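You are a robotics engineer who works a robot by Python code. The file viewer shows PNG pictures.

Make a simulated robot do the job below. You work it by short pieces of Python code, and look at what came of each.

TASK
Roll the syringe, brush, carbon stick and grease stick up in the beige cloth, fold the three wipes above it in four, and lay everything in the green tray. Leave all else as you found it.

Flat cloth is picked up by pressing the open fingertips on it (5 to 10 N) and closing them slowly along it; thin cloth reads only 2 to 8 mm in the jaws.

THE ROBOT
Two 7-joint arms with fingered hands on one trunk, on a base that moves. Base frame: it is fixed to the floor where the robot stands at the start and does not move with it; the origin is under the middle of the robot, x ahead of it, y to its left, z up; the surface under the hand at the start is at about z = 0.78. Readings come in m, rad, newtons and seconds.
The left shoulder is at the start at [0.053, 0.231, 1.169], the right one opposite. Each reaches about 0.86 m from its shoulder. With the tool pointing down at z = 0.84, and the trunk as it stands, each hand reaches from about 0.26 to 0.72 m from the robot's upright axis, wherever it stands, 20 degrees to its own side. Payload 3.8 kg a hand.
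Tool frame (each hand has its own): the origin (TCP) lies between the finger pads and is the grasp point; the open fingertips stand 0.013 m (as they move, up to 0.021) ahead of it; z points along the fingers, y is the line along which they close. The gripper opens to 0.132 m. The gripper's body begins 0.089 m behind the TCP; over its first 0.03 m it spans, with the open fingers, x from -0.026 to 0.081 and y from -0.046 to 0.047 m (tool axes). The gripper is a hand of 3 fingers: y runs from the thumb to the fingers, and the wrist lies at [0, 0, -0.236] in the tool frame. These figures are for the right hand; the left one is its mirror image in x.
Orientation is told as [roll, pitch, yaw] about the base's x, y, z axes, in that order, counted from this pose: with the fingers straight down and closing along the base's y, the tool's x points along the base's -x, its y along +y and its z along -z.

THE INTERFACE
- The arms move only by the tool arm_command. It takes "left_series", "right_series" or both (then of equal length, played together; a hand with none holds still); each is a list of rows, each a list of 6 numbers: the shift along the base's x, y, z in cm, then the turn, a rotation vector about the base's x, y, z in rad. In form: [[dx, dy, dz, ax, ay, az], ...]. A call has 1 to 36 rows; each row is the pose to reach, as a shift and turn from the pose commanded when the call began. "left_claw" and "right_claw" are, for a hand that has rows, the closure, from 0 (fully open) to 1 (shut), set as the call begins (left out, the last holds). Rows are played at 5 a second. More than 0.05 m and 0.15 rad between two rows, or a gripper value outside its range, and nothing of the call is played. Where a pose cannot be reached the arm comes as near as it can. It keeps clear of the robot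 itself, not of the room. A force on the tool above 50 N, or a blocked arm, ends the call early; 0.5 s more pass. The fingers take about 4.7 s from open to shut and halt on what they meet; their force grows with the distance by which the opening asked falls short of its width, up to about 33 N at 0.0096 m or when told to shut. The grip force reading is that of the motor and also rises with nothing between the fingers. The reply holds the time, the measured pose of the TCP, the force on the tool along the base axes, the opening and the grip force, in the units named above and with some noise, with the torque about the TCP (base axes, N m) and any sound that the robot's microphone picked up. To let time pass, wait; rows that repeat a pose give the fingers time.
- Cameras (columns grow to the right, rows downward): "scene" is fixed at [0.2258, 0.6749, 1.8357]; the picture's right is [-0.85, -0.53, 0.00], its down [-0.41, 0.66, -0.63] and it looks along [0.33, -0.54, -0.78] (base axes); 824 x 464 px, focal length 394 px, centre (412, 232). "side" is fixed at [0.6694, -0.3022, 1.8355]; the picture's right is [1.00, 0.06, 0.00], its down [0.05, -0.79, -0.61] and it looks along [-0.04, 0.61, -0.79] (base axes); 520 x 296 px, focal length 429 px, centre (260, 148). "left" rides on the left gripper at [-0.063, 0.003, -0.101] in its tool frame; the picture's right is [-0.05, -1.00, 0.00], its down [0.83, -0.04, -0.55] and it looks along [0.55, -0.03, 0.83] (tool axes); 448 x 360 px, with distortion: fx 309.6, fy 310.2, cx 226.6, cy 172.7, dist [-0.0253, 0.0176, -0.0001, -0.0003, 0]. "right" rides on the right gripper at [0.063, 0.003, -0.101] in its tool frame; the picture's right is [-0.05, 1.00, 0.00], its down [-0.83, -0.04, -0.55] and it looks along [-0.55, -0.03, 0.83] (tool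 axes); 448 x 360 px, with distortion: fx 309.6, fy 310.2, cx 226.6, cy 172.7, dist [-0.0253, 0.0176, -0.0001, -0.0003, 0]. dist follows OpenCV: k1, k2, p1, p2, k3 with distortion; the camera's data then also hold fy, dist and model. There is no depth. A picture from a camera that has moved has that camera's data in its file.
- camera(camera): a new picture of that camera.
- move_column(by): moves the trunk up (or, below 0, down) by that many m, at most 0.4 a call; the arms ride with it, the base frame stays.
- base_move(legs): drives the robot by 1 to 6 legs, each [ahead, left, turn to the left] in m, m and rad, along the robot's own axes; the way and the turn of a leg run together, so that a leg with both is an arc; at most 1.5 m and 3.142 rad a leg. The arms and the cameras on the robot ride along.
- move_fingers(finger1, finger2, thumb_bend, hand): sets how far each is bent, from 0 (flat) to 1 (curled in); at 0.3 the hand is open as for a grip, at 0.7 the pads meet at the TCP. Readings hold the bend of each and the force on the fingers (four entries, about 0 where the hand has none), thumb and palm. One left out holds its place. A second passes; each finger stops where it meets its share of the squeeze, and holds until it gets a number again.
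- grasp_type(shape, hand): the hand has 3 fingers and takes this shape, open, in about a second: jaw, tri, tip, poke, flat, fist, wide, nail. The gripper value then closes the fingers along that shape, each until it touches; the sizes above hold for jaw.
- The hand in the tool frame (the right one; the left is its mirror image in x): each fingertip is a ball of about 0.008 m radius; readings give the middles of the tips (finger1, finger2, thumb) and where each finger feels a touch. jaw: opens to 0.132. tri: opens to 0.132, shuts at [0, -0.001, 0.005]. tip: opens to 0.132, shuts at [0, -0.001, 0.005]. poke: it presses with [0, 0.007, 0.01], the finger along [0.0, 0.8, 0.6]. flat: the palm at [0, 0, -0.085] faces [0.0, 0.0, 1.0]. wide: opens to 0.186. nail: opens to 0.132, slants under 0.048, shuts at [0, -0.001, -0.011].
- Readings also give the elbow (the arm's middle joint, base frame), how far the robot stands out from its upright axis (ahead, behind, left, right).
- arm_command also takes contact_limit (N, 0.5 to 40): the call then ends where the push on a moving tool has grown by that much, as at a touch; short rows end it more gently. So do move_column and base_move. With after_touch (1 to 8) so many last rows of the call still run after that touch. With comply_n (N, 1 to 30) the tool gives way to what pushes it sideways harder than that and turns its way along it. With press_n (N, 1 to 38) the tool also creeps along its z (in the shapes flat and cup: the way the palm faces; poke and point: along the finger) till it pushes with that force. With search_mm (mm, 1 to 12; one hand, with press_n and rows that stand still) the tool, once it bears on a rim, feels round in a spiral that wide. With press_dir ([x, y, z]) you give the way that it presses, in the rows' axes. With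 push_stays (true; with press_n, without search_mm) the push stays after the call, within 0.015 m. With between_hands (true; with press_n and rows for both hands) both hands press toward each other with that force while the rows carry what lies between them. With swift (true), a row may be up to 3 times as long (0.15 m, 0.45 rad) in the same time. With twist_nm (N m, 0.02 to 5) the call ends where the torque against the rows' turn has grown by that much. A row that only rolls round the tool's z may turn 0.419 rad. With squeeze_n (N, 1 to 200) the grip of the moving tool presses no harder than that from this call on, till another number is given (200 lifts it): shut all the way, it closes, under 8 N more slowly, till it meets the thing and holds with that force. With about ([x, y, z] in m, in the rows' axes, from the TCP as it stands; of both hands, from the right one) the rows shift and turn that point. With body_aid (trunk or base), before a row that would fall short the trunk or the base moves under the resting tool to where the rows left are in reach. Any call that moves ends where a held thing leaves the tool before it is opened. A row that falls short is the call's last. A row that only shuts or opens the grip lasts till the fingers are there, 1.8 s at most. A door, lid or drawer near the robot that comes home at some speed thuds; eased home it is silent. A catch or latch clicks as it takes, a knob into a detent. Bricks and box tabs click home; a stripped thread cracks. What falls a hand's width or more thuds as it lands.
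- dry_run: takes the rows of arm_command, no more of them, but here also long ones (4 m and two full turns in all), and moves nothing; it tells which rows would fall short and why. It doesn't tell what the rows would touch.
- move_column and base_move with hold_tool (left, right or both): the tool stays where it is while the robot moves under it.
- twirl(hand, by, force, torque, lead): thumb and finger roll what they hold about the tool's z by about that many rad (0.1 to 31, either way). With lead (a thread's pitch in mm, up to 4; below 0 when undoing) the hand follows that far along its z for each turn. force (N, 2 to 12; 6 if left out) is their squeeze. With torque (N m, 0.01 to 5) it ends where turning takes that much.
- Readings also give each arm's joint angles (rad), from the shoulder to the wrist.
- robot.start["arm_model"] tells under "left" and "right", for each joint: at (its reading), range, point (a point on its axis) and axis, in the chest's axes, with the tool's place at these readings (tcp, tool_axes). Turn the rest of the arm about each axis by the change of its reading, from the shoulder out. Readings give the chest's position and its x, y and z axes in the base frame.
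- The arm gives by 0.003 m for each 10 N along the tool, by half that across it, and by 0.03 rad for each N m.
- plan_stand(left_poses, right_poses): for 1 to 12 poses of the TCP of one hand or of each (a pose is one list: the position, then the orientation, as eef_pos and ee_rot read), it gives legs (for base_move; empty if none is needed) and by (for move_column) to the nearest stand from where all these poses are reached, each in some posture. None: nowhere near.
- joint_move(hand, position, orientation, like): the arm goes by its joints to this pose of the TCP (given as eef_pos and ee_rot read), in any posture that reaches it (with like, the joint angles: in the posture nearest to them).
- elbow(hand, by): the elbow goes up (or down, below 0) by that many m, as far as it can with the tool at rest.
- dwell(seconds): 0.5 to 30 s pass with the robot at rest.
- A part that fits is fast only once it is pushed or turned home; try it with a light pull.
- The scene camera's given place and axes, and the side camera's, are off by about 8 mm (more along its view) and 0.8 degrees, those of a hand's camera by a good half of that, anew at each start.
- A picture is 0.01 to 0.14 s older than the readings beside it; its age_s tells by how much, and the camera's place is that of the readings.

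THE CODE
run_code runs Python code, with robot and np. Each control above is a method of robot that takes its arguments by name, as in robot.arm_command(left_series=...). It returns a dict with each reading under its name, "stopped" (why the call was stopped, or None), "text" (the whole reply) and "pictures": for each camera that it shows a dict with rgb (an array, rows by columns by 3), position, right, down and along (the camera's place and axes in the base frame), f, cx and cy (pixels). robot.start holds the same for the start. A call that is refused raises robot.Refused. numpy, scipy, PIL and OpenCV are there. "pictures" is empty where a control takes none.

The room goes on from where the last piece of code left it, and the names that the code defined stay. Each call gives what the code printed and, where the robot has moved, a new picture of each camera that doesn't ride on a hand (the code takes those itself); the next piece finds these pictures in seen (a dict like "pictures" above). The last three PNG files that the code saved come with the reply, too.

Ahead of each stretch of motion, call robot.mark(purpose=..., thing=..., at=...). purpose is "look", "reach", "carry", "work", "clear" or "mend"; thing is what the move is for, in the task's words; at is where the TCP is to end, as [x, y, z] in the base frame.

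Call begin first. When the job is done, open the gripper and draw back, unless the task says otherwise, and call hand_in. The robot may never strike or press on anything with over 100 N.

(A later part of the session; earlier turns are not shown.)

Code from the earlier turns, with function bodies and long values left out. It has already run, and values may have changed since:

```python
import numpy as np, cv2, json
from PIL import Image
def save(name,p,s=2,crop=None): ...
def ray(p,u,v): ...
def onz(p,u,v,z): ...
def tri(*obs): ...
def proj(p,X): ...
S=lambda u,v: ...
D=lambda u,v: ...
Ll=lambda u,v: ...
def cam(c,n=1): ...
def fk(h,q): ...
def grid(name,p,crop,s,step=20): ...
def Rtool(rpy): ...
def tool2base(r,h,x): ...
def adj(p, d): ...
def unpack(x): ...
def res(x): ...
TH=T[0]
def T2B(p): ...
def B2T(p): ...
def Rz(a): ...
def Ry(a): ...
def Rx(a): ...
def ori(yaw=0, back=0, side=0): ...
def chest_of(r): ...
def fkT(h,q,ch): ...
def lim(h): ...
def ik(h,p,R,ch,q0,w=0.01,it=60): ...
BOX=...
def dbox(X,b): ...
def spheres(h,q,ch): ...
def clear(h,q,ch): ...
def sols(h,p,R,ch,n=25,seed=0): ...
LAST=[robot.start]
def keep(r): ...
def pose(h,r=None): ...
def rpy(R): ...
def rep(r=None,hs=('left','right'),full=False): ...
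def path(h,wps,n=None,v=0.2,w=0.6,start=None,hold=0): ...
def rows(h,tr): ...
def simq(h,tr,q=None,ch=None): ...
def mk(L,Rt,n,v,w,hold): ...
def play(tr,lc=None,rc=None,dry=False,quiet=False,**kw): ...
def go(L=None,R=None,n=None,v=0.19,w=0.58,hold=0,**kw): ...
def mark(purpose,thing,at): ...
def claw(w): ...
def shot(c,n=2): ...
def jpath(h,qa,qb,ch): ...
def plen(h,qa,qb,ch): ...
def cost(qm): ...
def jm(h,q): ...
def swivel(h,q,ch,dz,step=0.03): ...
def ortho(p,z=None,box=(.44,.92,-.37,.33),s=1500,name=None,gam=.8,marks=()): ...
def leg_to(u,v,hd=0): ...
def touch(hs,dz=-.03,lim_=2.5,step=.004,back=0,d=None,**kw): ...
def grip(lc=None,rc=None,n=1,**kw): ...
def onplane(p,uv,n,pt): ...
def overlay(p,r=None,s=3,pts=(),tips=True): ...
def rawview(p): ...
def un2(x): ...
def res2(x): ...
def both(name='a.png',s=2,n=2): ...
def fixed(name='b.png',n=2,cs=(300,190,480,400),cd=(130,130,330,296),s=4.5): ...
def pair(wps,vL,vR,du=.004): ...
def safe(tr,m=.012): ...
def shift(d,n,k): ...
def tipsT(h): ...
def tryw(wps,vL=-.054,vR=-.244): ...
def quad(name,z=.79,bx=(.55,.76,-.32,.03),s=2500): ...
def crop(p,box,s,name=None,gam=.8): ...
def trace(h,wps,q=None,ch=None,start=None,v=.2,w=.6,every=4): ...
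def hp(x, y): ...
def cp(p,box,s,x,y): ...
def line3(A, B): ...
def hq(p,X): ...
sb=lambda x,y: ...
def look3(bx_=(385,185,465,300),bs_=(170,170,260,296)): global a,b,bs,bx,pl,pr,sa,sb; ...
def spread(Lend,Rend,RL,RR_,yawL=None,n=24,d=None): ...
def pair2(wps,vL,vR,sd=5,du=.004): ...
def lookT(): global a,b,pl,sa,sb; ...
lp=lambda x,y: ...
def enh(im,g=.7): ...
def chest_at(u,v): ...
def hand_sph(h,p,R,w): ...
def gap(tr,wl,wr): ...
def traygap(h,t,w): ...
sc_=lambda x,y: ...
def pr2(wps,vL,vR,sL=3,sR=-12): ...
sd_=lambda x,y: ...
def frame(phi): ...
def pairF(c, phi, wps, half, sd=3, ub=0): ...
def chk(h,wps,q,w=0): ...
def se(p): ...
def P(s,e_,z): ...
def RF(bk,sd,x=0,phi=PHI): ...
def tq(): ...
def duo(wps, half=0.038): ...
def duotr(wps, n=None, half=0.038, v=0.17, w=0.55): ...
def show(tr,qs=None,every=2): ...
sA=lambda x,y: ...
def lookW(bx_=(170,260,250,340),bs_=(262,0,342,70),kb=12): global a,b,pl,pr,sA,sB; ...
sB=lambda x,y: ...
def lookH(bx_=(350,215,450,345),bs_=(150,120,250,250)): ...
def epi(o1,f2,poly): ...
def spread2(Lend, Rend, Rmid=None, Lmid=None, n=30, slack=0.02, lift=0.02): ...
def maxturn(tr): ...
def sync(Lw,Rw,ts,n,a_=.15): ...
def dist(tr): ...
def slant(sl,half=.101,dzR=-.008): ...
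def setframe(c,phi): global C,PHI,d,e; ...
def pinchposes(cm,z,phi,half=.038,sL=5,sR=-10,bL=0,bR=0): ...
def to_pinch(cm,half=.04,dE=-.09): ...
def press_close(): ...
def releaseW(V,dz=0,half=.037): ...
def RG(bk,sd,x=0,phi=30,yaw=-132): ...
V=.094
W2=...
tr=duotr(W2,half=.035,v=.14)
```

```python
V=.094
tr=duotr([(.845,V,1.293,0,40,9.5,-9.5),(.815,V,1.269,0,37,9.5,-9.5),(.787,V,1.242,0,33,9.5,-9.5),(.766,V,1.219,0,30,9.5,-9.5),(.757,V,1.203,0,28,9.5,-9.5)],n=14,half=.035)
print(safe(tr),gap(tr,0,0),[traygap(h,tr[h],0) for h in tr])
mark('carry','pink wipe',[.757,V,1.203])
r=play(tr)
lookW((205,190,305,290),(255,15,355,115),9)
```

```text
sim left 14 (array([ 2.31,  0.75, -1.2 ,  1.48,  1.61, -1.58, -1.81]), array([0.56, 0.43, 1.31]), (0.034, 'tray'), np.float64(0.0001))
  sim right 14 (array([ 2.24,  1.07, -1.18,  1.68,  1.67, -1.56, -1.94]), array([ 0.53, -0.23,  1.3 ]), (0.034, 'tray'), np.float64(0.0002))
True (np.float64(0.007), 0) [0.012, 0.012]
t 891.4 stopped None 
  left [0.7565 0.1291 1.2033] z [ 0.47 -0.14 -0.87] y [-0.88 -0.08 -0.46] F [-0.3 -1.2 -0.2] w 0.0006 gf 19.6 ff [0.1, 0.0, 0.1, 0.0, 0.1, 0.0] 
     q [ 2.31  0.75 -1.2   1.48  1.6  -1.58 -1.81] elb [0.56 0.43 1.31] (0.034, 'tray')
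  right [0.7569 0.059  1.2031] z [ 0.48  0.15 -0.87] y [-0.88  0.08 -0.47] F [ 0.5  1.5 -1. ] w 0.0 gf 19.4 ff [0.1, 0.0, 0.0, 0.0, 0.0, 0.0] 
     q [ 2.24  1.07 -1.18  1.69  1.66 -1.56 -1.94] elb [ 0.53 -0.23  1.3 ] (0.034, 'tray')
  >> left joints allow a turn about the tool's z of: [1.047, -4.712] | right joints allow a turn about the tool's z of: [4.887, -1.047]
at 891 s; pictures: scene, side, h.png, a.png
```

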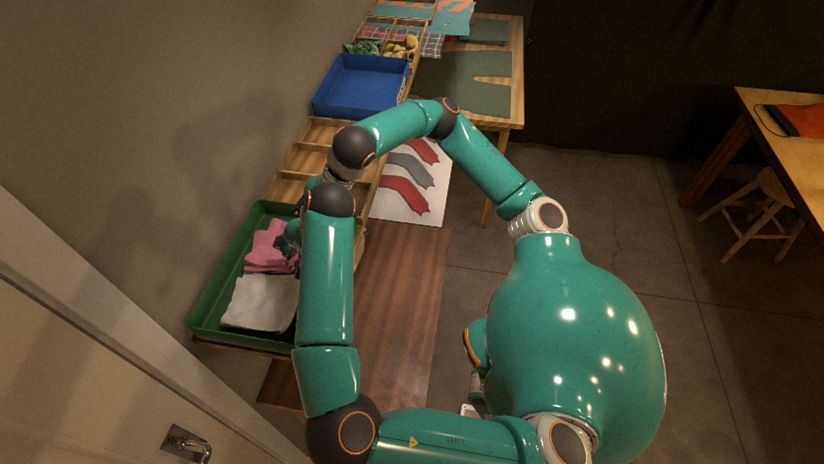

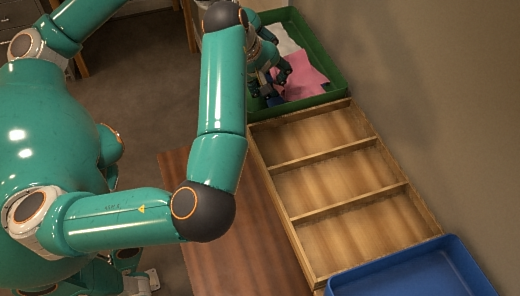

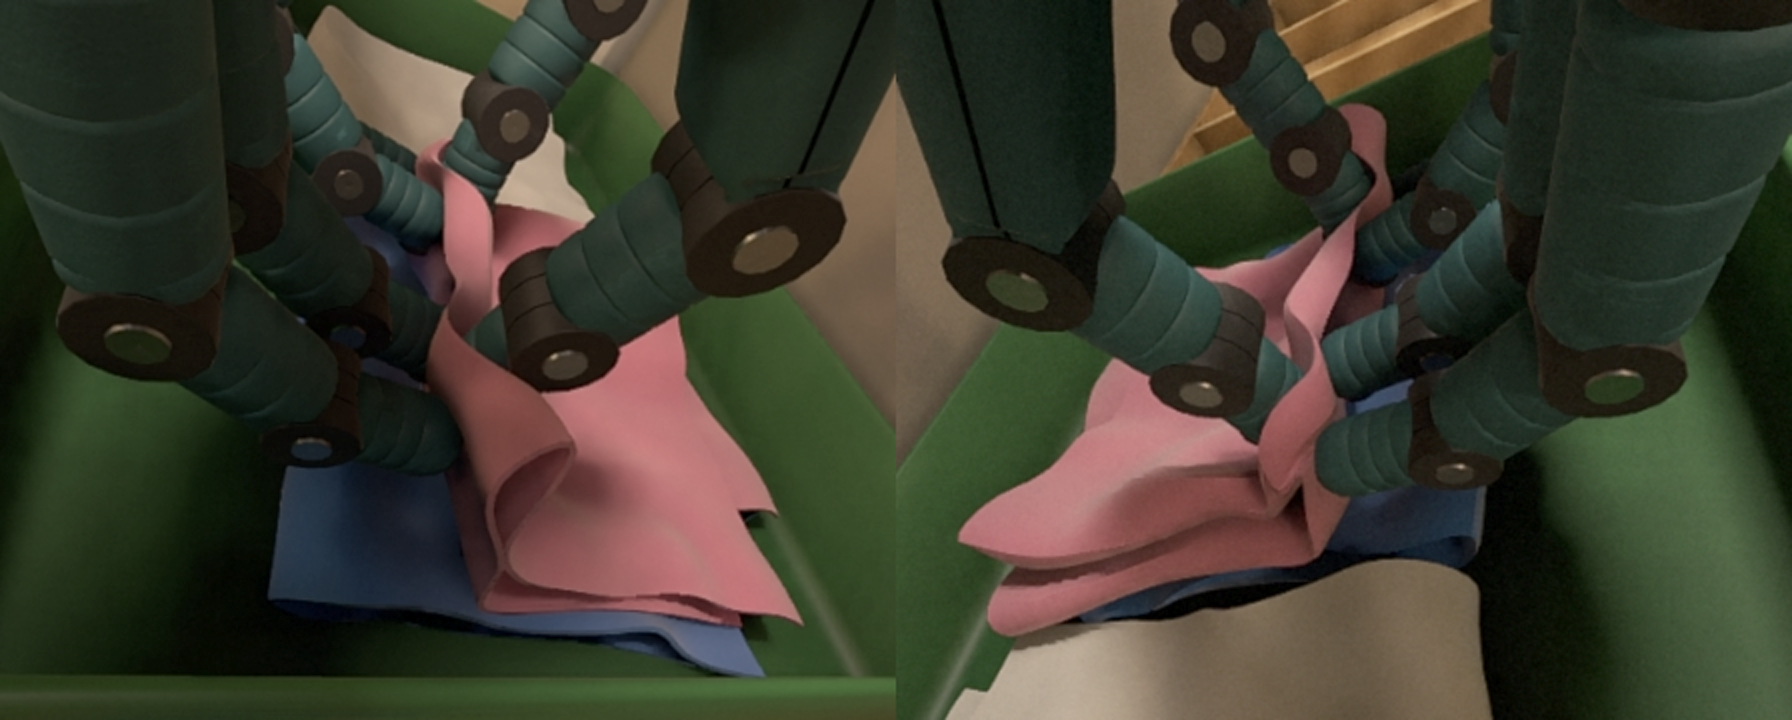

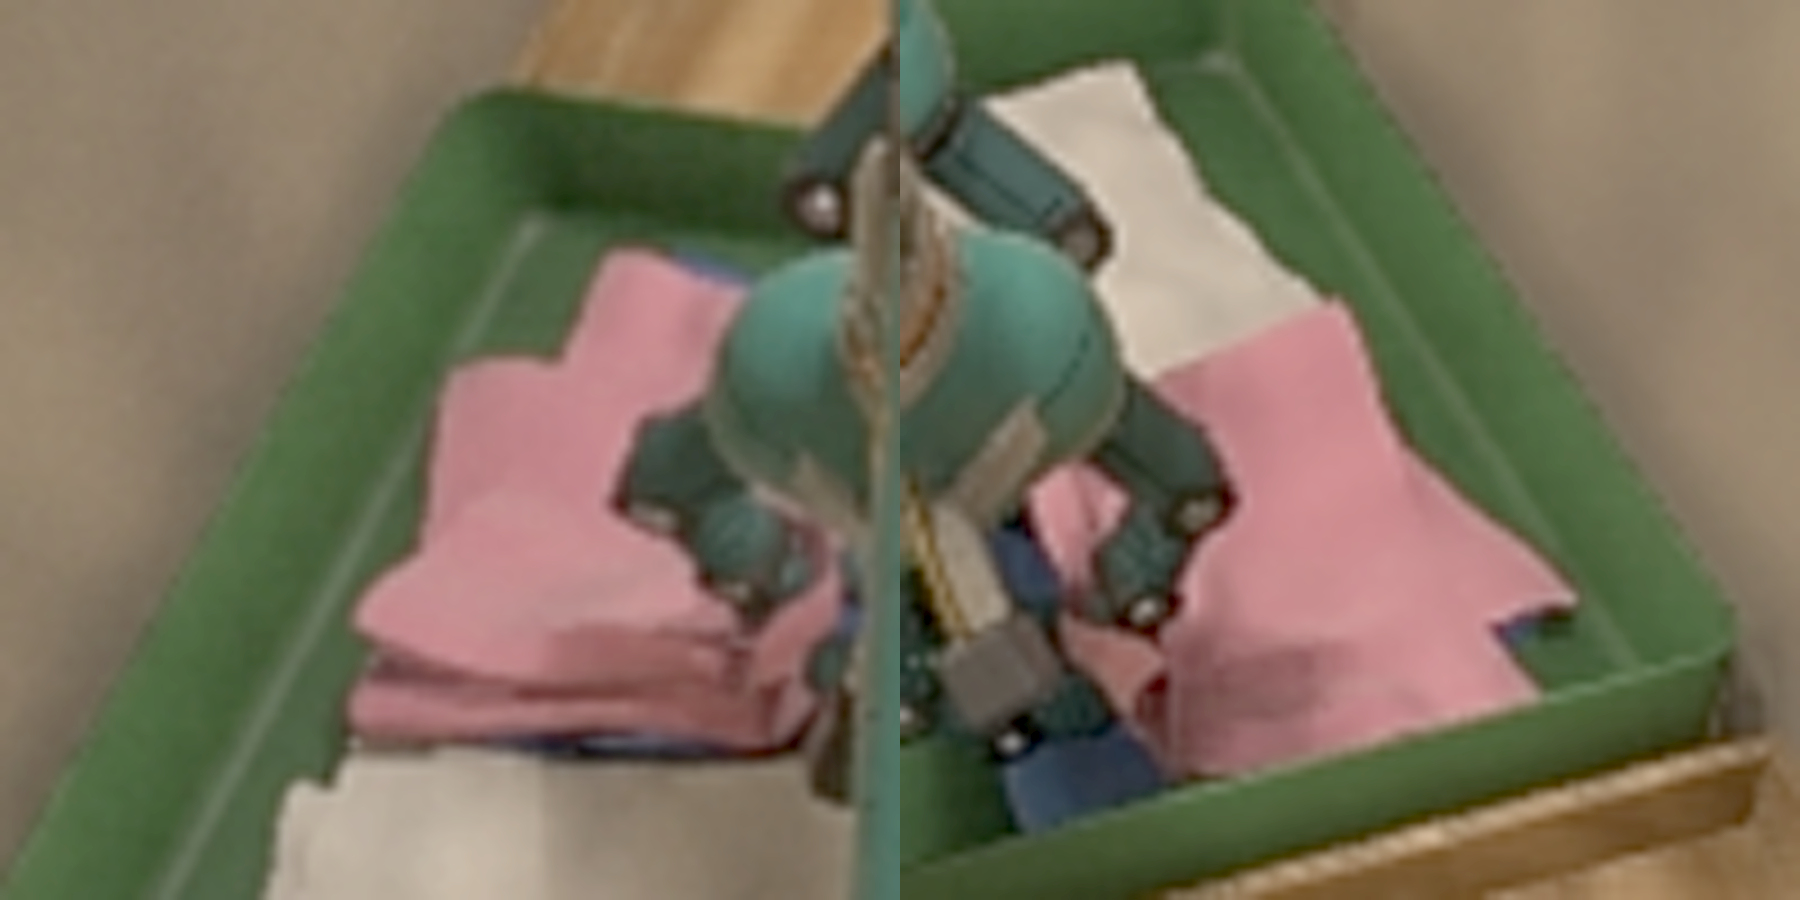

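```python
tr=releaseW(V,dz=.012,half=.035)
for h in tr: tr[h]=[(p+np.array([-.003,0,0]),R) for p,R in tr[h]]
print(safe(tr),gap(tr,.034,.034),[traygap(h,tr[h],.034) for h in tr])
mark('clear','pink wipe',[.707,V,1.28])
r=play(tr,lc=claw(.034),rc=claw(.034))
lookW((205,190,305,290),(255,15,355,115),9)
```

```text
sim left 14 (array([ 2.45,  0.76, -1.13,  1.39,  1.75, -1.75, -1.84]), array([0.53, 0.43, 1.35]), (0.034, 'tray'), np.float64(0.0002))
  sim right 14 (array([ 2.39,  1.07, -1.12,  1.58,  1.82, -1.75, -1.97]), array([ 0.51, -0.22,  1.34]), (0.034, 'tray'), np.float64(0.0002))
True (np.float64(0.011), 7) [0.001, 0.001]
t 894.7 stopped None 
  left [0.707  0.1391 1.28  ] z [ 0.42 -0.15 -0.89] y [-0.91 -0.06 -0.42] F [-0.6  0.5 -0.1] w 0.0339 gf 0.1 ff [0.0, 0.1, 0.0, 0.0, 0.1, 0.0] 
     q [ 2.45  0.76 -1.13  1.4   1.76 -1.74 -1.85] elb [0.53 0.43 1.35] (0.114, 'tray')
  right [0.7079 0.0486 1.2798] z [ 0.42  0.14 -0.9 ] y [-0.91  0.07 -0.42] F [ 0.9  0.1 -1.2] w 0.0339 gf 0.0 ff [0.0, 0.0, 0.0, 0.0, 0.1, 0.0] 
     q [ 2.38  1.07 -1.1   1.58  1.81 -1.77 -1.97] elb [ 0.51 -0.22  1.33] (0.113, 'tray')
  >> left joints allow a turn about the tool's z of: [1.047, -4.887] | right joints allow a turn about the tool's z of: [5.061, -1.047]
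at 895 s; pictures: scene, side, h.png, a.png
```

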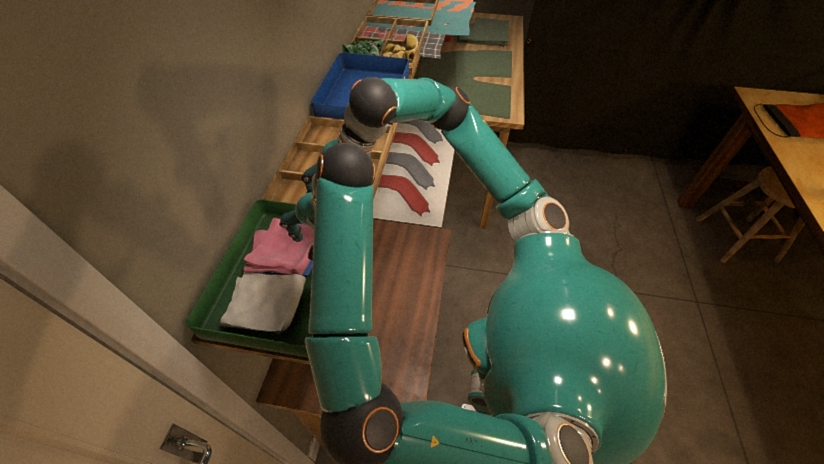

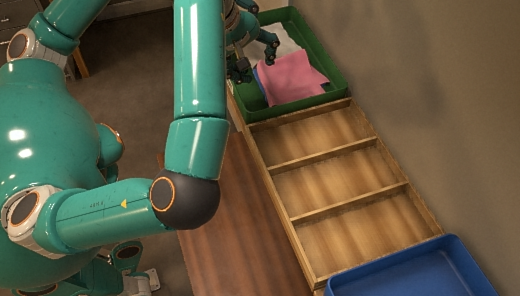

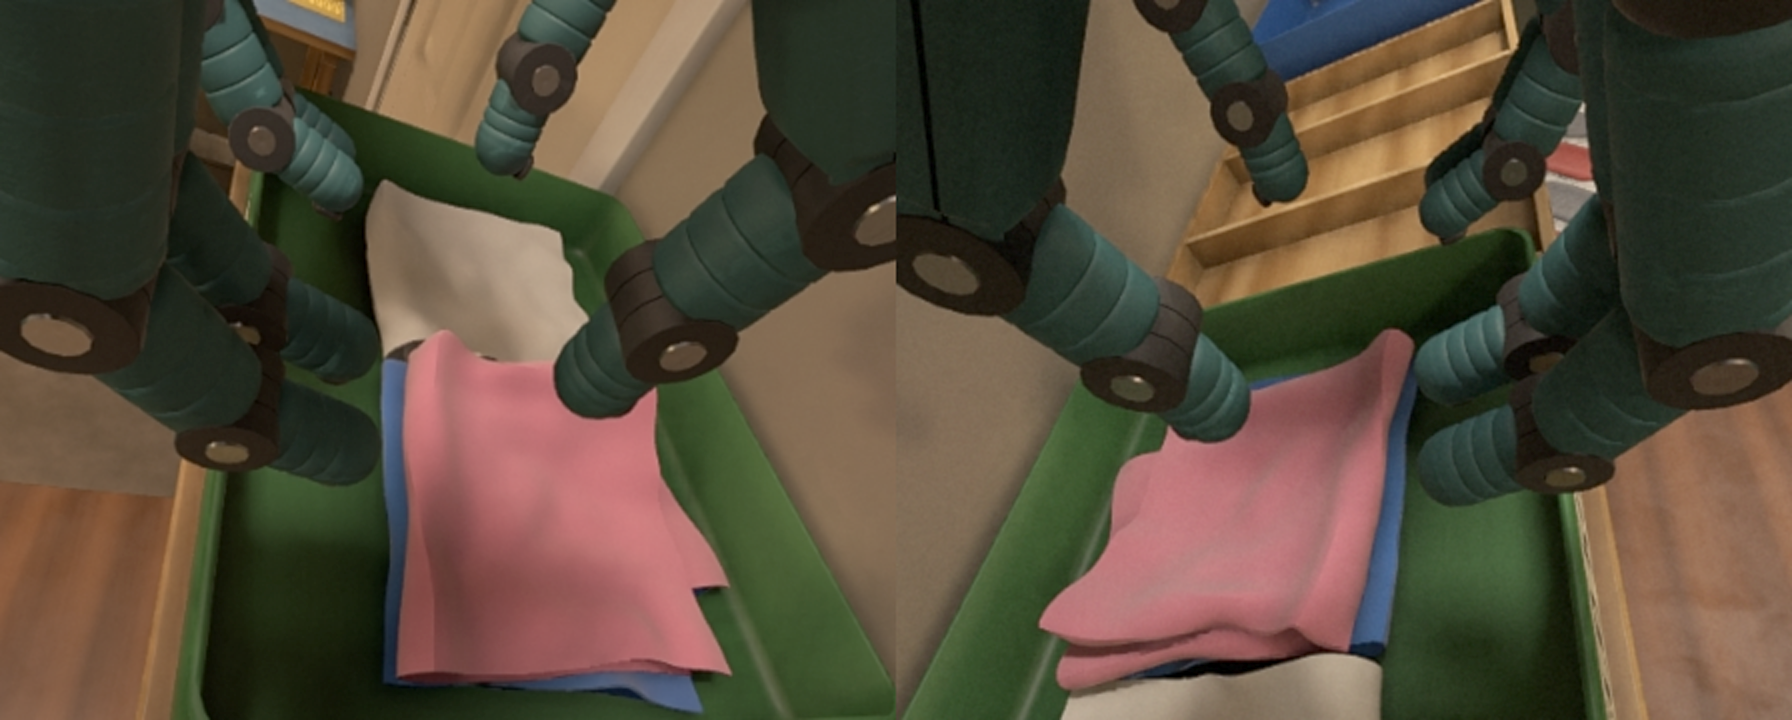

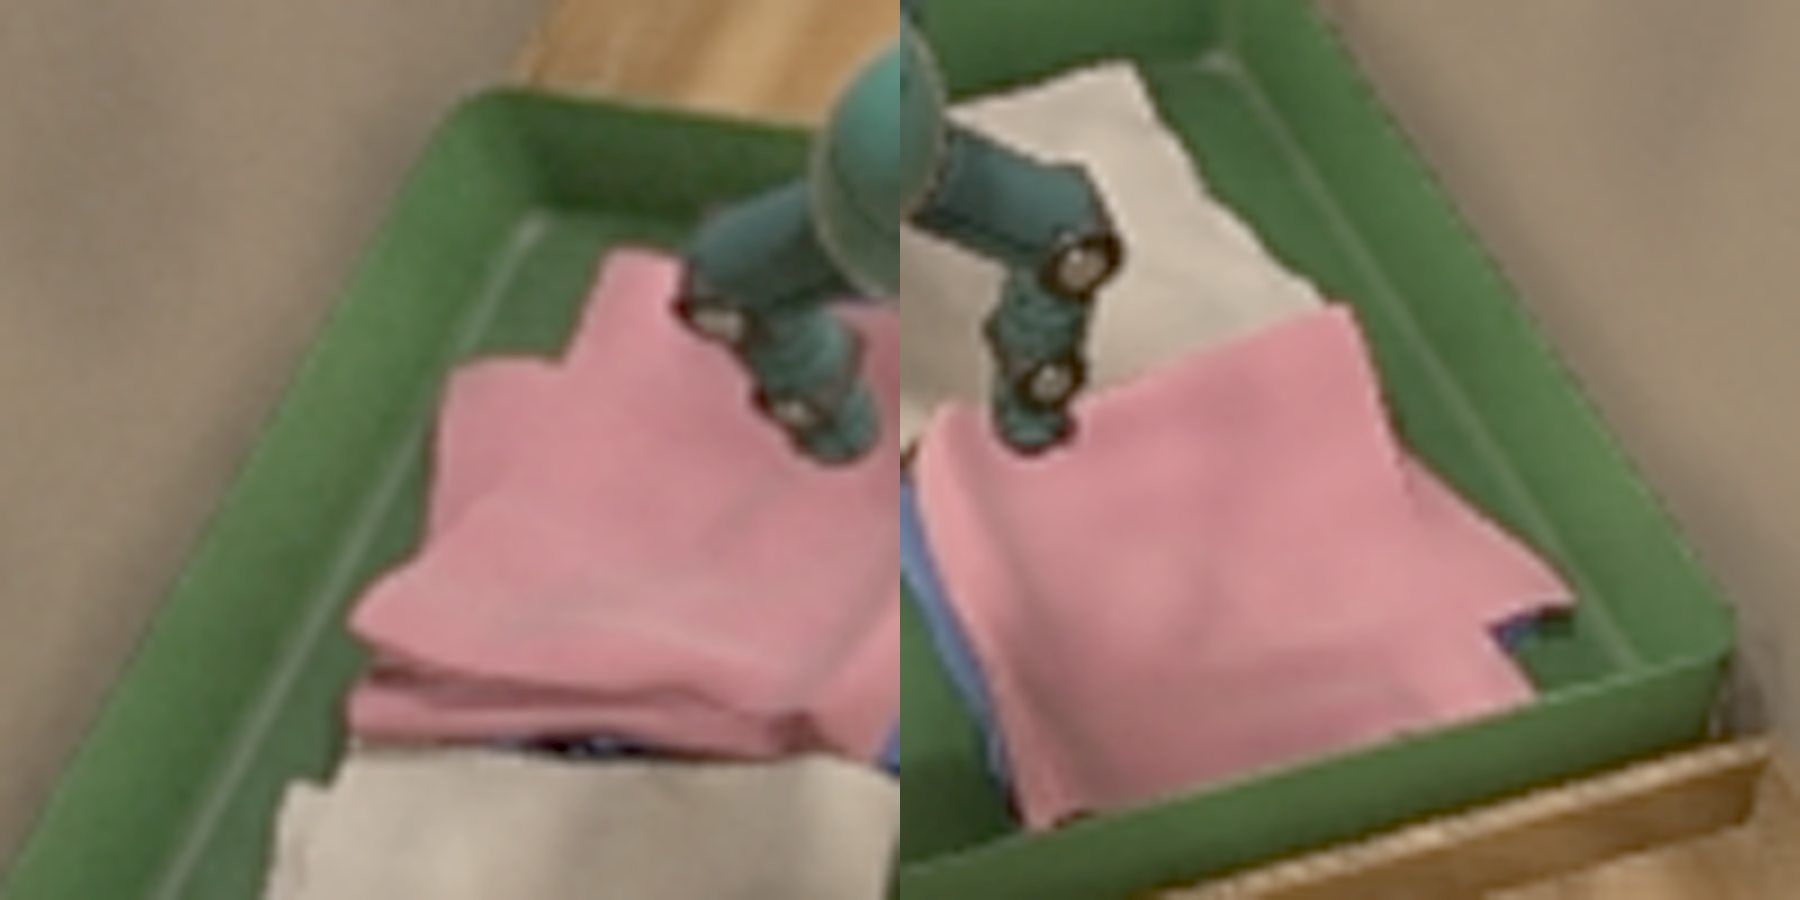

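```python
for nm,x in dict(topcorner=(730,672),lowcorner=(727,587),nearR=(398,675),nearL=(440,335),blue_nearR=(385,682),blueFarR=(700,708)).items():
    print(nm,[onz(*hp(*x),z).round(3) for z in (1.18,1.195)])
print(tri(hp(727,587),sB(1577,602)), tri(hp(727,587),sA(450,372)))
print(tri(hp(730,672),sA(605,255)))
print(tri(hp(1040,628),sA(350,620)),tri(hp(1060,680),sA(350,715)))
```

```text
topcorner [array([0.863, 0.024, 1.18 ]), array([0.845, 0.02 , 1.195])]
lowcorner [array([0.881, 0.058, 1.18 ]), array([0.862, 0.05 , 1.195])]
nearR [array([0.73 , 0.024, 1.18 ]), array([0.724, 0.019, 1.195])]
nearL [array([0.764, 0.173, 1.18 ]), array([0.755, 0.156, 1.195])]
blue_nearR [array([0.726, 0.022, 1.18 ]), array([0.72 , 0.018, 1.195])]
blueFarR [array([0.841, 0.013, 1.18 ]), array([0.826, 0.009, 1.195])]
(array([0.8854, 0.0592, 1.1751]), [0.0012283170710657375, 0.001228317071065741]) (array([0.8861, 0.0611, 1.1735]), [0.0019321253403823786, 0.0019321253403824842])
(array([0.86  , 0.0245, 1.1799]), [0.001883228834988994, 0.0018832288349893902])
(array([0.8582, 0.1518, 1.203 ]), [0.0007299129750469393, 0.0007299129750472403]) (array([0.8595, 0.1638, 1.1838]), [0.0010016211472883038, 0.0010016211472883988])
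at 895 s; pictures: none, as the robot has not moved
```

```python
print(LAST[0]['text'])
print(BOX)
for bk in (0,8,15,22):
  for u in (.71,.72,.73):
    print(bk,u,[[traygap('left',[(np.array([u,.255,z]),ori(90,bk,0))],w) for w in (.01,.05,.07)] for z in (1.195,1.205,1.215)])
```

```text
t: 894.7
left_eef_pos: [0.5964, 0.4043, 1.28]
left_ee_rot: [-0.438, 0.159, 1.965]
left_force: [-0.7, 0.2, -0.1]
left_wrist_torque: [0.01, -0.12, -0.02]
left_grip_width: 0.0339
left_grasp_force: 0.1
left_shape: jaw
left_bend: [0.6, 0.6, 0.6]
left_finger forces: [0.0, 0.1, 0.0, 0.0, 0.1, 0.0]
left_fingertips: [[-0.0121, 0.0248, 0.0049], [0.0117, 0.0246, 0.0046], [-0.0001, -0.0262, 0.0045]]
left_joint angles: [2.454, 0.763, -1.134, 1.396, 1.756, -1.74, -1.85]
left_elbow: [0.3239, 0.6031, 1.3533]
right_eef_pos: [0.6326, 0.3214, 1.2798]
right_ee_rot: [-0.435, -0.157, 1.972]
right_force: [0.8, 0.4, -1.2]
right_wrist_torque: [-0.01, 0.07, 0.01]
right_grip_width: 0.0339
right_grasp_force: 0.0
right_shape: tip
right_bend: [0.6, 0.6, 0.6]
right_finger forces: [0.0, 0.0, 0.0, 0.0, 0.1, 0.0]
right_fingertips: [[0.0123, 0.0245, 0.005], [-0.012, 0.0247, 0.0057], [0.0001, -0.0273, 0.0033]]
right_joint angles: [2.375, 1.068, -1.098, 1.58, 1.813, -1.766, -1.97]
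right_elbow: [0.5541, -0.0031, 1.3349]
left joints allow a turn about the tool's z of: [1.047, -4.887]
right joints allow a turn about the tool's z of: [5.061, -1.047]
trunk travel left (down, up): [-0.433, 0.048]
robot x, y, heading: [0.1388, 0.2262, 0.397]
stands out: [0.54, 0.28, 0.34, 0.44]
chest position: [0.1564, 0.2335, 1.1373]
chest axes: [[0.8741, 0.3673, -0.3178], [-0.3873, 0.9219, 0.0001], [0.293, 0.123, 0.9482]]
{'shelf': ([0.66, -2, 1.135], [0.92, 0.315, 1.186]), 'tray': ([0.668, 0, 1.16], [0.9, 0.312, 1.217]), 'btray': ([0.668, -0.66, 1.16], [0.9, -0.35, 1.217]), 'wall': ([0.902, -3, 0], [2, 3, 3]), 'table': ([0.473, -1.2, 0.7], [0.92, 0.308, 0.782])}
0 0.71 [[-0.008, -0.009, -0.006], [-0.003, -0.009, -0.006], [0.002, -0.009, -0.006]]
0 0.72 [[-0.002, -0.011, -0.009], [0.004, -0.009, -0.009], [0.01, -0.005, -0.009]]
0 0.73 [[0.006, -0.004, -0.011], [0.012, -0.001, -0.009], [0.018, 0.003, -0.004]]
8 0.71 [[-0.011, -0.009, -0.007], [-0.008, -0.009, -0.007], [-0.001, -0.009, -0.007]]
8 0.72 [[-0.009, -0.011, -0.009], [-0.0, -0.011, -0.009], [0.005, -0.009, -0.009]]
8 0.73 [[-0.001, -0.011, -0.011], [0.005, -0.007, -0.011], [0.013, -0.0, -0.01]]
15 0.71 [[-0.011, -0.009, -0.008], [-0.011, -0.009, -0.008], [-0.003, -0.009, -0.008]]
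15 0.72 [[-0.011, -0.01, -0.009], [-0.006, -0.01, -0.009], [0.001, -0.01, -0.009]]
15 0.73 [[-0.008, -0.011, -0.011], [-0.0, -0.009, -0.011], [0.007, -0.006, -0.01]]
22 0.71 [[-0.011, -0.009, -0.008], [-0.011, -0.009, -0.008], [-0.007, -0.009, -0.008]]
22 0.72 [[-0.011, -0.01, -0.009], [-0.011, -0.01, -0.009], [-0.003, -0.01, -0.009]]
22 0.73 [[-0.012, -0.011, -0.011], [-0.005, -0.011, -0.011], [0.001, -0.009, -0.011]]
at 895 s; pictures: none, as the robot has not moved
```

```python
print(lim('left'))
for bu in (.216,.25):
  ch=chest_at(bu,.152)
  for bk in (0,6,12):
    for h,v,s in (('left',.256,0),('right',.048,0)):
      S=sols(h,[.725,v,1.205],ori(90,bk,s),ch,n=30)
      L=lim(h)
      S=[q for q in S if clear(h,q,ch)[0]>-1]
      print(bu,bk,h,len(S),[(np.round(q,2).tolist(),fkT(h,q,ch)[2][3].round(2).tolist()) for q in (S[0],S[-1])] if S else None)
```

```text
[[-1.1519  2.9671]
 [-0.4014  2.5656]
 [-2.5656  2.5656]
 [ 0.0349  2.5133]
 [-2.8623  2.8623]
 [-2.0071  2.0071]
 [-3.002   3.002 ]]
0.216 0 left 22 [([2.29, 0.85, -1.22, 1.21, 1.94, -1.99, -2.16], [0.55, 0.46, 1.31]), ([2.68, 0.84, -1.96, 1.21, 2.39, -1.67, -2.38], [0.5, 0.44, 1.39])]
0.216 0 right 22 [([2.3, 0.84, -1.22, 1.2, 1.94, -1.99, -2.17], [0.55, -0.16, 1.31]), ([2.68, 0.83, -1.97, 1.2, 2.4, -1.67, -2.39], [0.5, -0.14, 1.39])]
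0.216 6 left 21 [([2.64, -0.33, 1.81, 1.34, -1.8, -1.99, 2.64], [0.46, 0.15, 1.29]), ([2.37, 0.92, -1.35, 1.34, 1.97, -1.85, -2.14], [0.54, 0.48, 1.33])]
0.216 6 right 21 [([2.64, -0.33, 1.82, 1.33, -1.8, -1.99, 2.65], [0.46, 0.15, 1.29]), ([2.37, 0.91, -1.34, 1.33, 1.97, -1.85, -2.14], [0.54, -0.18, 1.33])]
0.216 12 left 23 [([2.17, 0.89, -0.98, 1.46, 1.72, -1.99, -2.03], [0.56, 0.49, 1.28]), ([2.35, 0.97, -1.3, 1.46, 1.89, -1.8, -2.07], [0.53, 0.49, 1.33])]
0.216 12 right 23 [([2.17, 0.88, -0.98, 1.45, 1.71, -1.99, -2.03], [0.56, -0.18, 1.28]), ([2.36, 0.96, -1.3, 1.45, 1.89, -1.8, -2.08], [0.53, -0.19, 1.33])]
0.25 0 left 22 [([2.28, 0.91, -1.17, 1.38, 1.99, -1.99, -2.03], [0.58, 0.48, 1.31]), ([2.69, 0.93, -1.87, 1.38, 2.36, -1.67, -2.26], [0.52, 0.47, 1.39])]
0.25 0 right 22 [([2.28, 0.9, -1.17, 1.37, 1.99, -1.99, -2.04], [0.58, -0.18, 1.31]), ([2.69, 0.92, -1.87, 1.37, 2.36, -1.67, -2.26], [0.52, -0.16, 1.39])]
0.25 6 left 21 [([2.22, 0.93, -1.05, 1.49, 1.89, -1.99, -1.97], [0.58, 0.49, 1.3]), ([2.4, 0.99, -1.35, 1.49, 2.03, -1.82, -2.04], [0.56, 0.5, 1.34])]
0.25 6 right 21 [([2.22, 0.92, -1.05, 1.48, 1.88, -1.99, -1.98], [0.58, -0.19, 1.3]), ([2.4, 0.98, -1.35, 1.48, 2.03, -1.82, -2.05], [0.56, -0.19, 1.34])]
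0.25 12 left 23 [([2.18, 0.94, -0.96, 1.59, 1.79, -1.99, -1.92], [0.59, 0.5, 1.29]), ([2.95, -0.38, 2.17, 1.59, -1.98, -1.72, 2.6], [0.43, 0.13, 1.33])]
0.25 12 right 16 [([2.18, 0.93, -0.96, 1.59, 1.79, -1.99, -1.92], [0.59, -0.2, 1.29]), ([2.34, 1.0, -1.24, 1.59, 1.92, -1.82, -1.97], [0.56, -0.2, 1.33])]
at 895 s; pictures: none, as the robot has not moved
```

```python
Lw=[([.62,.195,1.288],ori(90,17,5)),([.562,.24,1.22],ori(90,9,2)),([.553,.259,1.1],ori(90,6,0)),([.56,.259,.98],ori(90,8,0)),([.585,.259,.895],ori(90,12,0))]
Rw=[([.62,.049,1.288],ori(90,17,-5)),([.562,.049,1.22],ori(90,9,-2)),([.553,.049,1.1],ori(90,6,0)),([.56,.049,.98],ori(90,8,0)),([.585,.049,.895],ori(90,12,0))]
tr=sync(Lw,Rw,[1,2,3.2,4.4,5.3],20)
print(safe(tr),gap(tr,.074,.074),[traygap(h,tr[h],.074) for h in tr])
qs=show(tr,every=3)
play(tr,dry=True)
ch=chest_at(.23,-.158)
for h,v in (('left',-.053),('right',-.262)):
    W=[([.6,v,.895],ori(90,12,0)),([.70,v,.86],ori(90,12,0)),([.778,v,.84],ori(90,8,0)),([.778,v,.7985],ori(90,0,0))]
    t=path(h,W[1:],None,start=W[0]);print(h,simq(h,t,qs[h],ch))
    for dz in(-.05,-.1,-.15):
        q=swivel(h,qs[h],chest_of(LAST[0]),dz);print('   ',dz,q.round(2),simq(h,t,q,ch))
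```

```text
sim left 20 (array([ 1.8 ,  1.02, -1.42,  2.38,  1.34, -1.44, -1.36]), array([0.56, 0.55, 1.18]), (0.07, 'shelf'), np.float64(0.0001))
  sim right 20 (array([ 1.84,  1.02, -1.47,  2.37,  1.35, -1.41, -1.36]), array([ 0.56, -0.24,  1.19]), (0.042, 'shelf'), np.float64(0.0001))
True (np.float64(0.035), 0) [0.029, 0.029]
left 0 [0.702 0.142 1.281] [ 2.46  0.77 -1.13  1.41  1.77 -1.75 -1.84] [0.53 0.43 1.35] (0.115, 'tray') 0.0001
left 3 [0.636 0.184 1.288] [ 2.48  0.88 -1.07  1.55  1.94 -1.88 -1.76] [0.52 0.46 1.36] (0.139, 'tray') 0.0
left 6 [0.571 0.231 1.245] [ 2.42  1.03 -1.03  1.82  2.14 -1.9  -1.61] [0.51 0.51 1.35] (0.132, 'tray') 0.0
left 9 [0.555 0.254 1.158] [ 2.26  1.12 -1.05  2.09  2.13 -1.77 -1.55] [0.52 0.55 1.31] (0.088, 'tray') 0.0
left 12 [0.554 0.259 1.061] [ 2.1   1.13 -1.14  2.29  1.95 -1.62 -1.47] [0.53 0.56 1.27] (0.071, 'shelf') 0.0
left 15 [0.562 0.259 0.968] [ 1.94  1.08 -1.28  2.4   1.65 -1.51 -1.39] [0.55 0.56 1.22] (0.075, 'shelf') 0.0
left 18 [0.583 0.259 0.9  ] [ 1.8   1.03 -1.41  2.38  1.36 -1.45 -1.36] [0.56 0.55 1.18] (0.072, 'shelf') 0.0
left worst (0.07, 'shelf')
right 0 [0.703 0.049 1.281] [ 2.38  1.07 -1.1   1.58  1.82 -1.78 -1.96] [ 0.51 -0.22  1.34] (0.115, 'tray') 0.0
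right 3 [0.636 0.049 1.288] [ 2.45  1.08 -1.07  1.65  1.98 -1.89 -1.85] [ 0.5  -0.22  1.35] (0.139, 'tray') 0.0
right 6 [0.571 0.049 1.245] [ 2.43  1.11 -1.05  1.86  2.16 -1.89 -1.68] [ 0.49 -0.23  1.35] (0.132, 'tray') 0.0
right 9 [0.555 0.049 1.158] [ 2.3   1.14 -1.1   2.09  2.14 -1.75 -1.58] [ 0.51 -0.24  1.32] (0.088, 'tray') 0.0
right 12 [0.554 0.049 1.061] [ 2.14  1.13 -1.19  2.28  1.96 -1.59 -1.49] [ 0.53 -0.25  1.28] (0.071, 'shelf') 0.0
right 15 [0.562 0.049 0.968] [ 1.98  1.08 -1.33  2.39  1.65 -1.47 -1.4 ] [ 0.54 -0.25  1.23] (0.064, 'shelf') 0.0
right 18 [0.583 0.049 0.9  ] [ 1.85  1.02 -1.46  2.38  1.37 -1.41 -1.36] [ 0.56 -0.24  1.19] (0.043, 'shelf') 0.0
right worst (0.042, 'shelf')
left 20 rows; sim (array([ 1.8 ,  1.02, -1.42,  2.38,  1.34, -1.44, -1.36]), array([0.56, 0.55, 1.18]), (0.07, 'shelf'), np.float64(0.0001))
right 20 rows; sim (array([ 1.84,  1.02, -1.47,  2.37,  1.35, -1.41, -1.36]), array([ 0.56, -0.24,  1.19]), (0.042, 'shelf'), np.float64(0.0001))
every row is in reach
left fingertips at the last pose, as now bent (base frame): [[0.411, 0.469, 0.885], [0.421, 0.447, 0.885], [0.461, 0.478, 0.896]]
right fingertips at the last pose, as now bent (base frame): [[0.502, 0.253, 0.885], [0.492, 0.275, 0.885], [0.544, 0.284, 0.897]]
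left (array([ 1.67,  0.75, -1.46,  1.4 ,  1.54, -1.31, -2.12]), array([0.6 , 0.18, 1.11]), (-0.032, 'shelf'), np.float64(0.0))
    -0.05 [ 1.61  0.98 -1.21  2.38  1.3  -1.6  -1.4 ] (array([ 1.56,  0.73, -1.28,  1.4 ,  1.41, -1.43, -2.14]), array([0.6 , 0.18, 1.08]), (-0.012, 'shelf'), np.float64(0.0))
    -0.1 [ 1.43  0.91 -1.01  2.37  1.25 -1.77 -1.45] (array([ 1.46,  0.69, -1.09,  1.4 ,  1.28, -1.55, -2.16]), array([0.59, 0.18, 1.05]), (0.001, 'shelf'), np.float64(0.0))
    -0.15 [ 1.29  0.81 -0.85  2.37  1.19 -1.93 -1.51] (array([ 1.37,  0.64, -0.94,  1.39,  1.17, -1.65, -2.2 ]), array([0.58, 0.17, 1.02]), (0.001, 'shelf'), np.float64(0.0))
right (array([ 1.7 ,  0.74, -1.51,  1.39,  1.56, -1.29, -2.13]), array([ 0.6 , -0.49,  1.12]), (-0.036, 'shelf'), np.float64(0.0))
    -0.05 [ 1.65  0.99 -1.26  2.37  1.31 -1.57 -1.4 ] (array([ 1.59,  0.72, -1.32,  1.39,  1.44, -1.4 , -2.14]), array([ 0.6 , -0.49,  1.09]), (-0.016, 'shelf'), np.float64(0.0))
    -0.1 [ 1.48  0.92 -1.06  2.37  1.26 -1.74 -1.45] (array([ 1.48,  0.68, -1.14,  1.39,  1.31, -1.52, -2.16]), array([ 0.59, -0.49,  1.06]), (0.001, 'shelf'), np.float64(0.0))
    -0.15 [ 1.33  0.83 -0.89  2.36  1.2  -1.9  -1.5 ] (array([ 1.4 ,  0.64, -0.98,  1.38,  1.19, -1.62, -2.19]), array([ 0.58, -0.49,  1.03]), (0.001, 'shelf'), np.float64(0.0))
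at 895 s; pictures: scene, side
```

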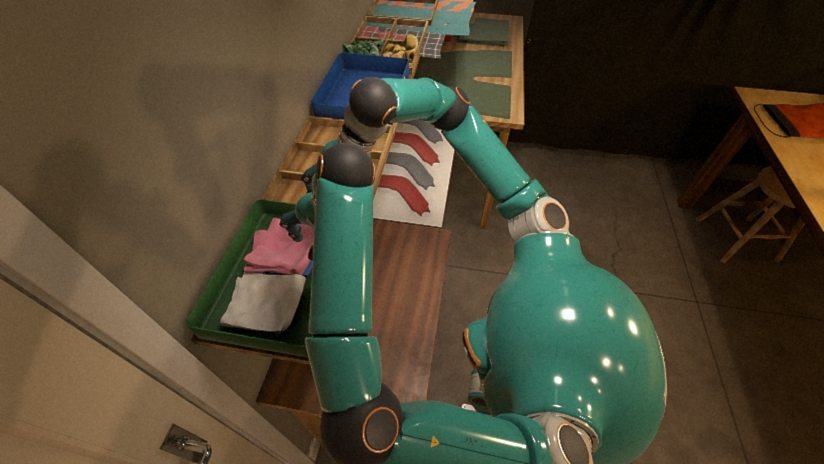

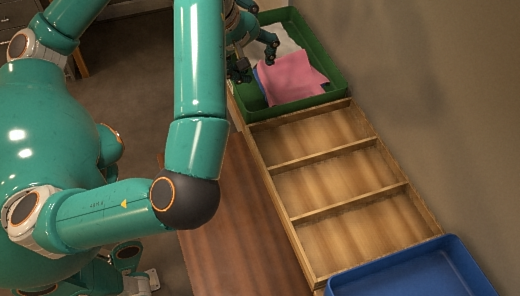

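```python
mark('reach','beige cloth roll',[.585,.259,.895])
r=play(tr,lc=claw(.074),rc=claw(.074))
```

```text
t 899.2 stopped None 
  left [0.5853 0.2592 0.8944] z [ 0.21  0.   -0.98] y [-0.98 -0.   -0.21] F [-0.6  0.4  0.1] w 0.0737 gf 0.0 ff [0.0, 0.1, 0.0, 0.0, 0.0, 0.0] 
     q [ 1.91  1.03 -1.54  2.38  1.36 -1.35 -1.34] elb [0.56 0.55 1.2 ] (0.07, 'shelf')
  right [0.5836 0.049  0.8953] z [ 0.2   0.   -0.98] y [-0.98 -0.   -0.2 ] F [ 0.3 -0.4  0. ] w 0.0745 gf 0.0 ff [0.0, 0.1, 0.1, 0.1, 0.0, 0.1] 
     q [ 1.9   1.03 -1.52  2.38  1.36 -1.36 -1.35] elb [ 0.56 -0.24  1.2 ] (0.044, 'shelf')
  >> left joints allow a turn about the tool's z of: [1.745, -4.363] | right joints allow a turn about the tool's z of: [4.538, -1.571]
at 899 s; pictures: scene, side
```

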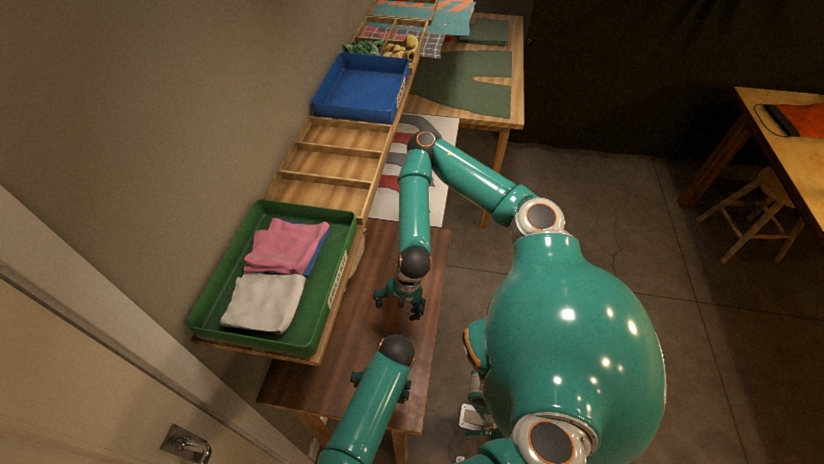

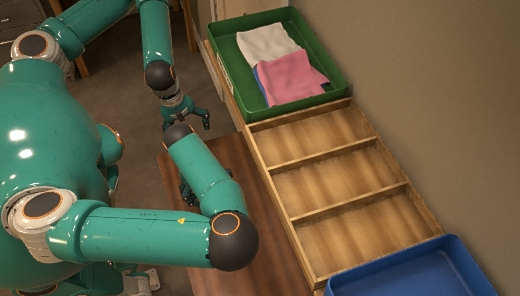

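```python
a=shot('scene',6);b=shot('side',6)
o1=ortho(a,1.185,(.65,.91,-.02,.33),2400);o2=ortho(b,1.185,(.65,.91,-.02,.33),2400)
Image.fromarray(np.hstack([o1,o2])).save('o.png')
print(leg_to(.23,-.158))
```

```text
[0.01454102016444337, -0.3119362480749162, 0.004503365569834439]
at 899 s; pictures: o.png
```

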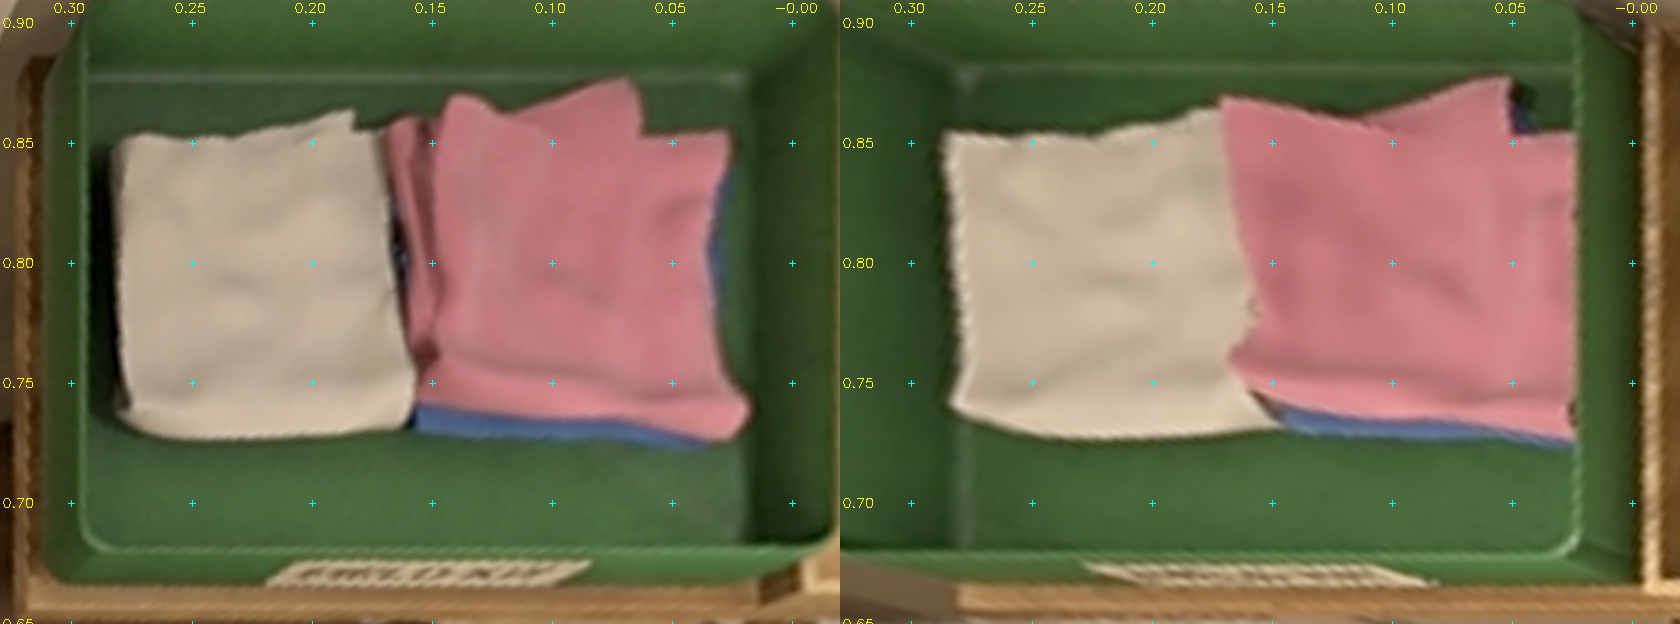

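```python
mark('reach','beige cloth roll',[.599,-.053,.895])
r=keep(robot.base_move(legs=[leg_to(.23,-.158)]));rep(r)
x,y,hd=r['robot x, y, heading'];print(B2T([x,y,0]),np.degrees(hd-TH))
pl,pr=both('h.png',n=2)
ch=chest_of(LAST[0]);qs={h:np.array(LAST[0][h+'_joint angles']) for h in('left','right')}
for h,v in (('left',-.053),('right',-.262)):
    W=[pose(h),([.68,v,.862],ori(90,17,0)),([.765,v,.848],ori(90,17,0)),([.778,v,.825],ori(90,8,0)),([.778,v,.7985],ori(90,0,0))]
    t=path(h,W[1:],None,start=W[0]);print(h,simq(h,t,qs[h],ch))
    for dz in(-.1,-.13,-.16):
        q=swivel(h,qs[h],chest_of(LAST[0]),dz);print('   ',dz,q.round(2),simq(h,t,q,ch))
```

```text
t 902.6 stopped None 
  left [ 0.5993 -0.0525  0.8948] z [ 0.21  0.   -0.98] y [-0.98 -0.01 -0.21] F [-0.4  0.3 -0.2] w 0.0737 gf 0.0 ff [0.0, 0.0, 0.1, 0.0, 0.0, 0.0] 
     q [ 1.91  1.03 -1.54  2.38  1.36 -1.35 -1.34] elb [0.57 0.23 1.2 ] (0.031, 'shelf')
  right [ 0.6001 -0.2628  0.8951] z [ 0.2   0.   -0.98] y [-0.98 -0.01 -0.2 ] F [ 0.2  0.  -0.1] w 0.0745 gf 0.1 ff [0.0, 0.1, 0.0, 0.0, 0.1, 0.0] 
     q [ 1.9   1.03 -1.52  2.37  1.36 -1.36 -1.35] elb [ 0.58 -0.55  1.2 ] (0.025, 'shelf')
[ 0.2272 -0.1603  0.    ] 0.08575083632245391
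left (array([ 1.75,  0.75, -1.58,  1.4 ,  1.61, -1.24, -2.13]), array([0.6 , 0.17, 1.13]), (-0.034, 'shelf'), np.float64(0.0))
    -0.1 [ 1.54  0.96 -1.12  2.37  1.29 -1.68 -1.42] (array([ 1.52,  0.71, -1.2 ,  1.4 ,  1.36, -1.48, -2.15]), array([0.59, 0.18, 1.07]), (0.005, 'shelf'), np.float64(0.0))
    -0.13 [ 1.43  0.9  -1.    2.37  1.25 -1.79 -1.45] (array([ 1.46,  0.69, -1.09,  1.4 ,  1.28, -1.55, -2.17]), array([0.59, 0.18, 1.05]), (0.009, 'shelf'), np.float64(0.0))
    -0.16 [ 1.34  0.85 -0.9   2.37  1.22 -1.88 -1.49] (array([ 1.41,  0.66, -1.  ,  1.4 ,  1.21, -1.61, -2.19]), array([0.58, 0.17, 1.03]), (0.009, 'shelf'), np.float64(0.0))
right (array([ 1.74,  0.75, -1.56,  1.41,  1.6 , -1.25, -2.11]), array([ 0.61, -0.49,  1.13]), (-0.033, 'shelf'), np.float64(0.0))
    -0.1 [ 1.53  0.94 -1.11  2.37  1.29 -1.69 -1.43] (array([ 1.51,  0.71, -1.19,  1.4 ,  1.35, -1.49, -2.14]), array([ 0.6 , -0.5 ,  1.07]), (0.005, 'shelf'), np.float64(0.0))
    -0.13 [ 1.42  0.89 -0.98  2.36  1.25 -1.8  -1.47] (array([ 1.45,  0.68, -1.07,  1.4 ,  1.27, -1.56, -2.16]), array([ 0.59, -0.49,  1.05]), (0.009, 'shelf'), np.float64(0.0))
    -0.16 [ 1.33  0.83 -0.89  2.36  1.21 -1.9  -1.5 ] (array([ 1.4 ,  0.65, -0.98,  1.4 ,  1.2 , -1.62, -2.18]), array([ 0.59, -0.49,  1.03]), (0.009, 'shelf'), np.float64(0.0))
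at 903 s; pictures: scene, side, h.png
```

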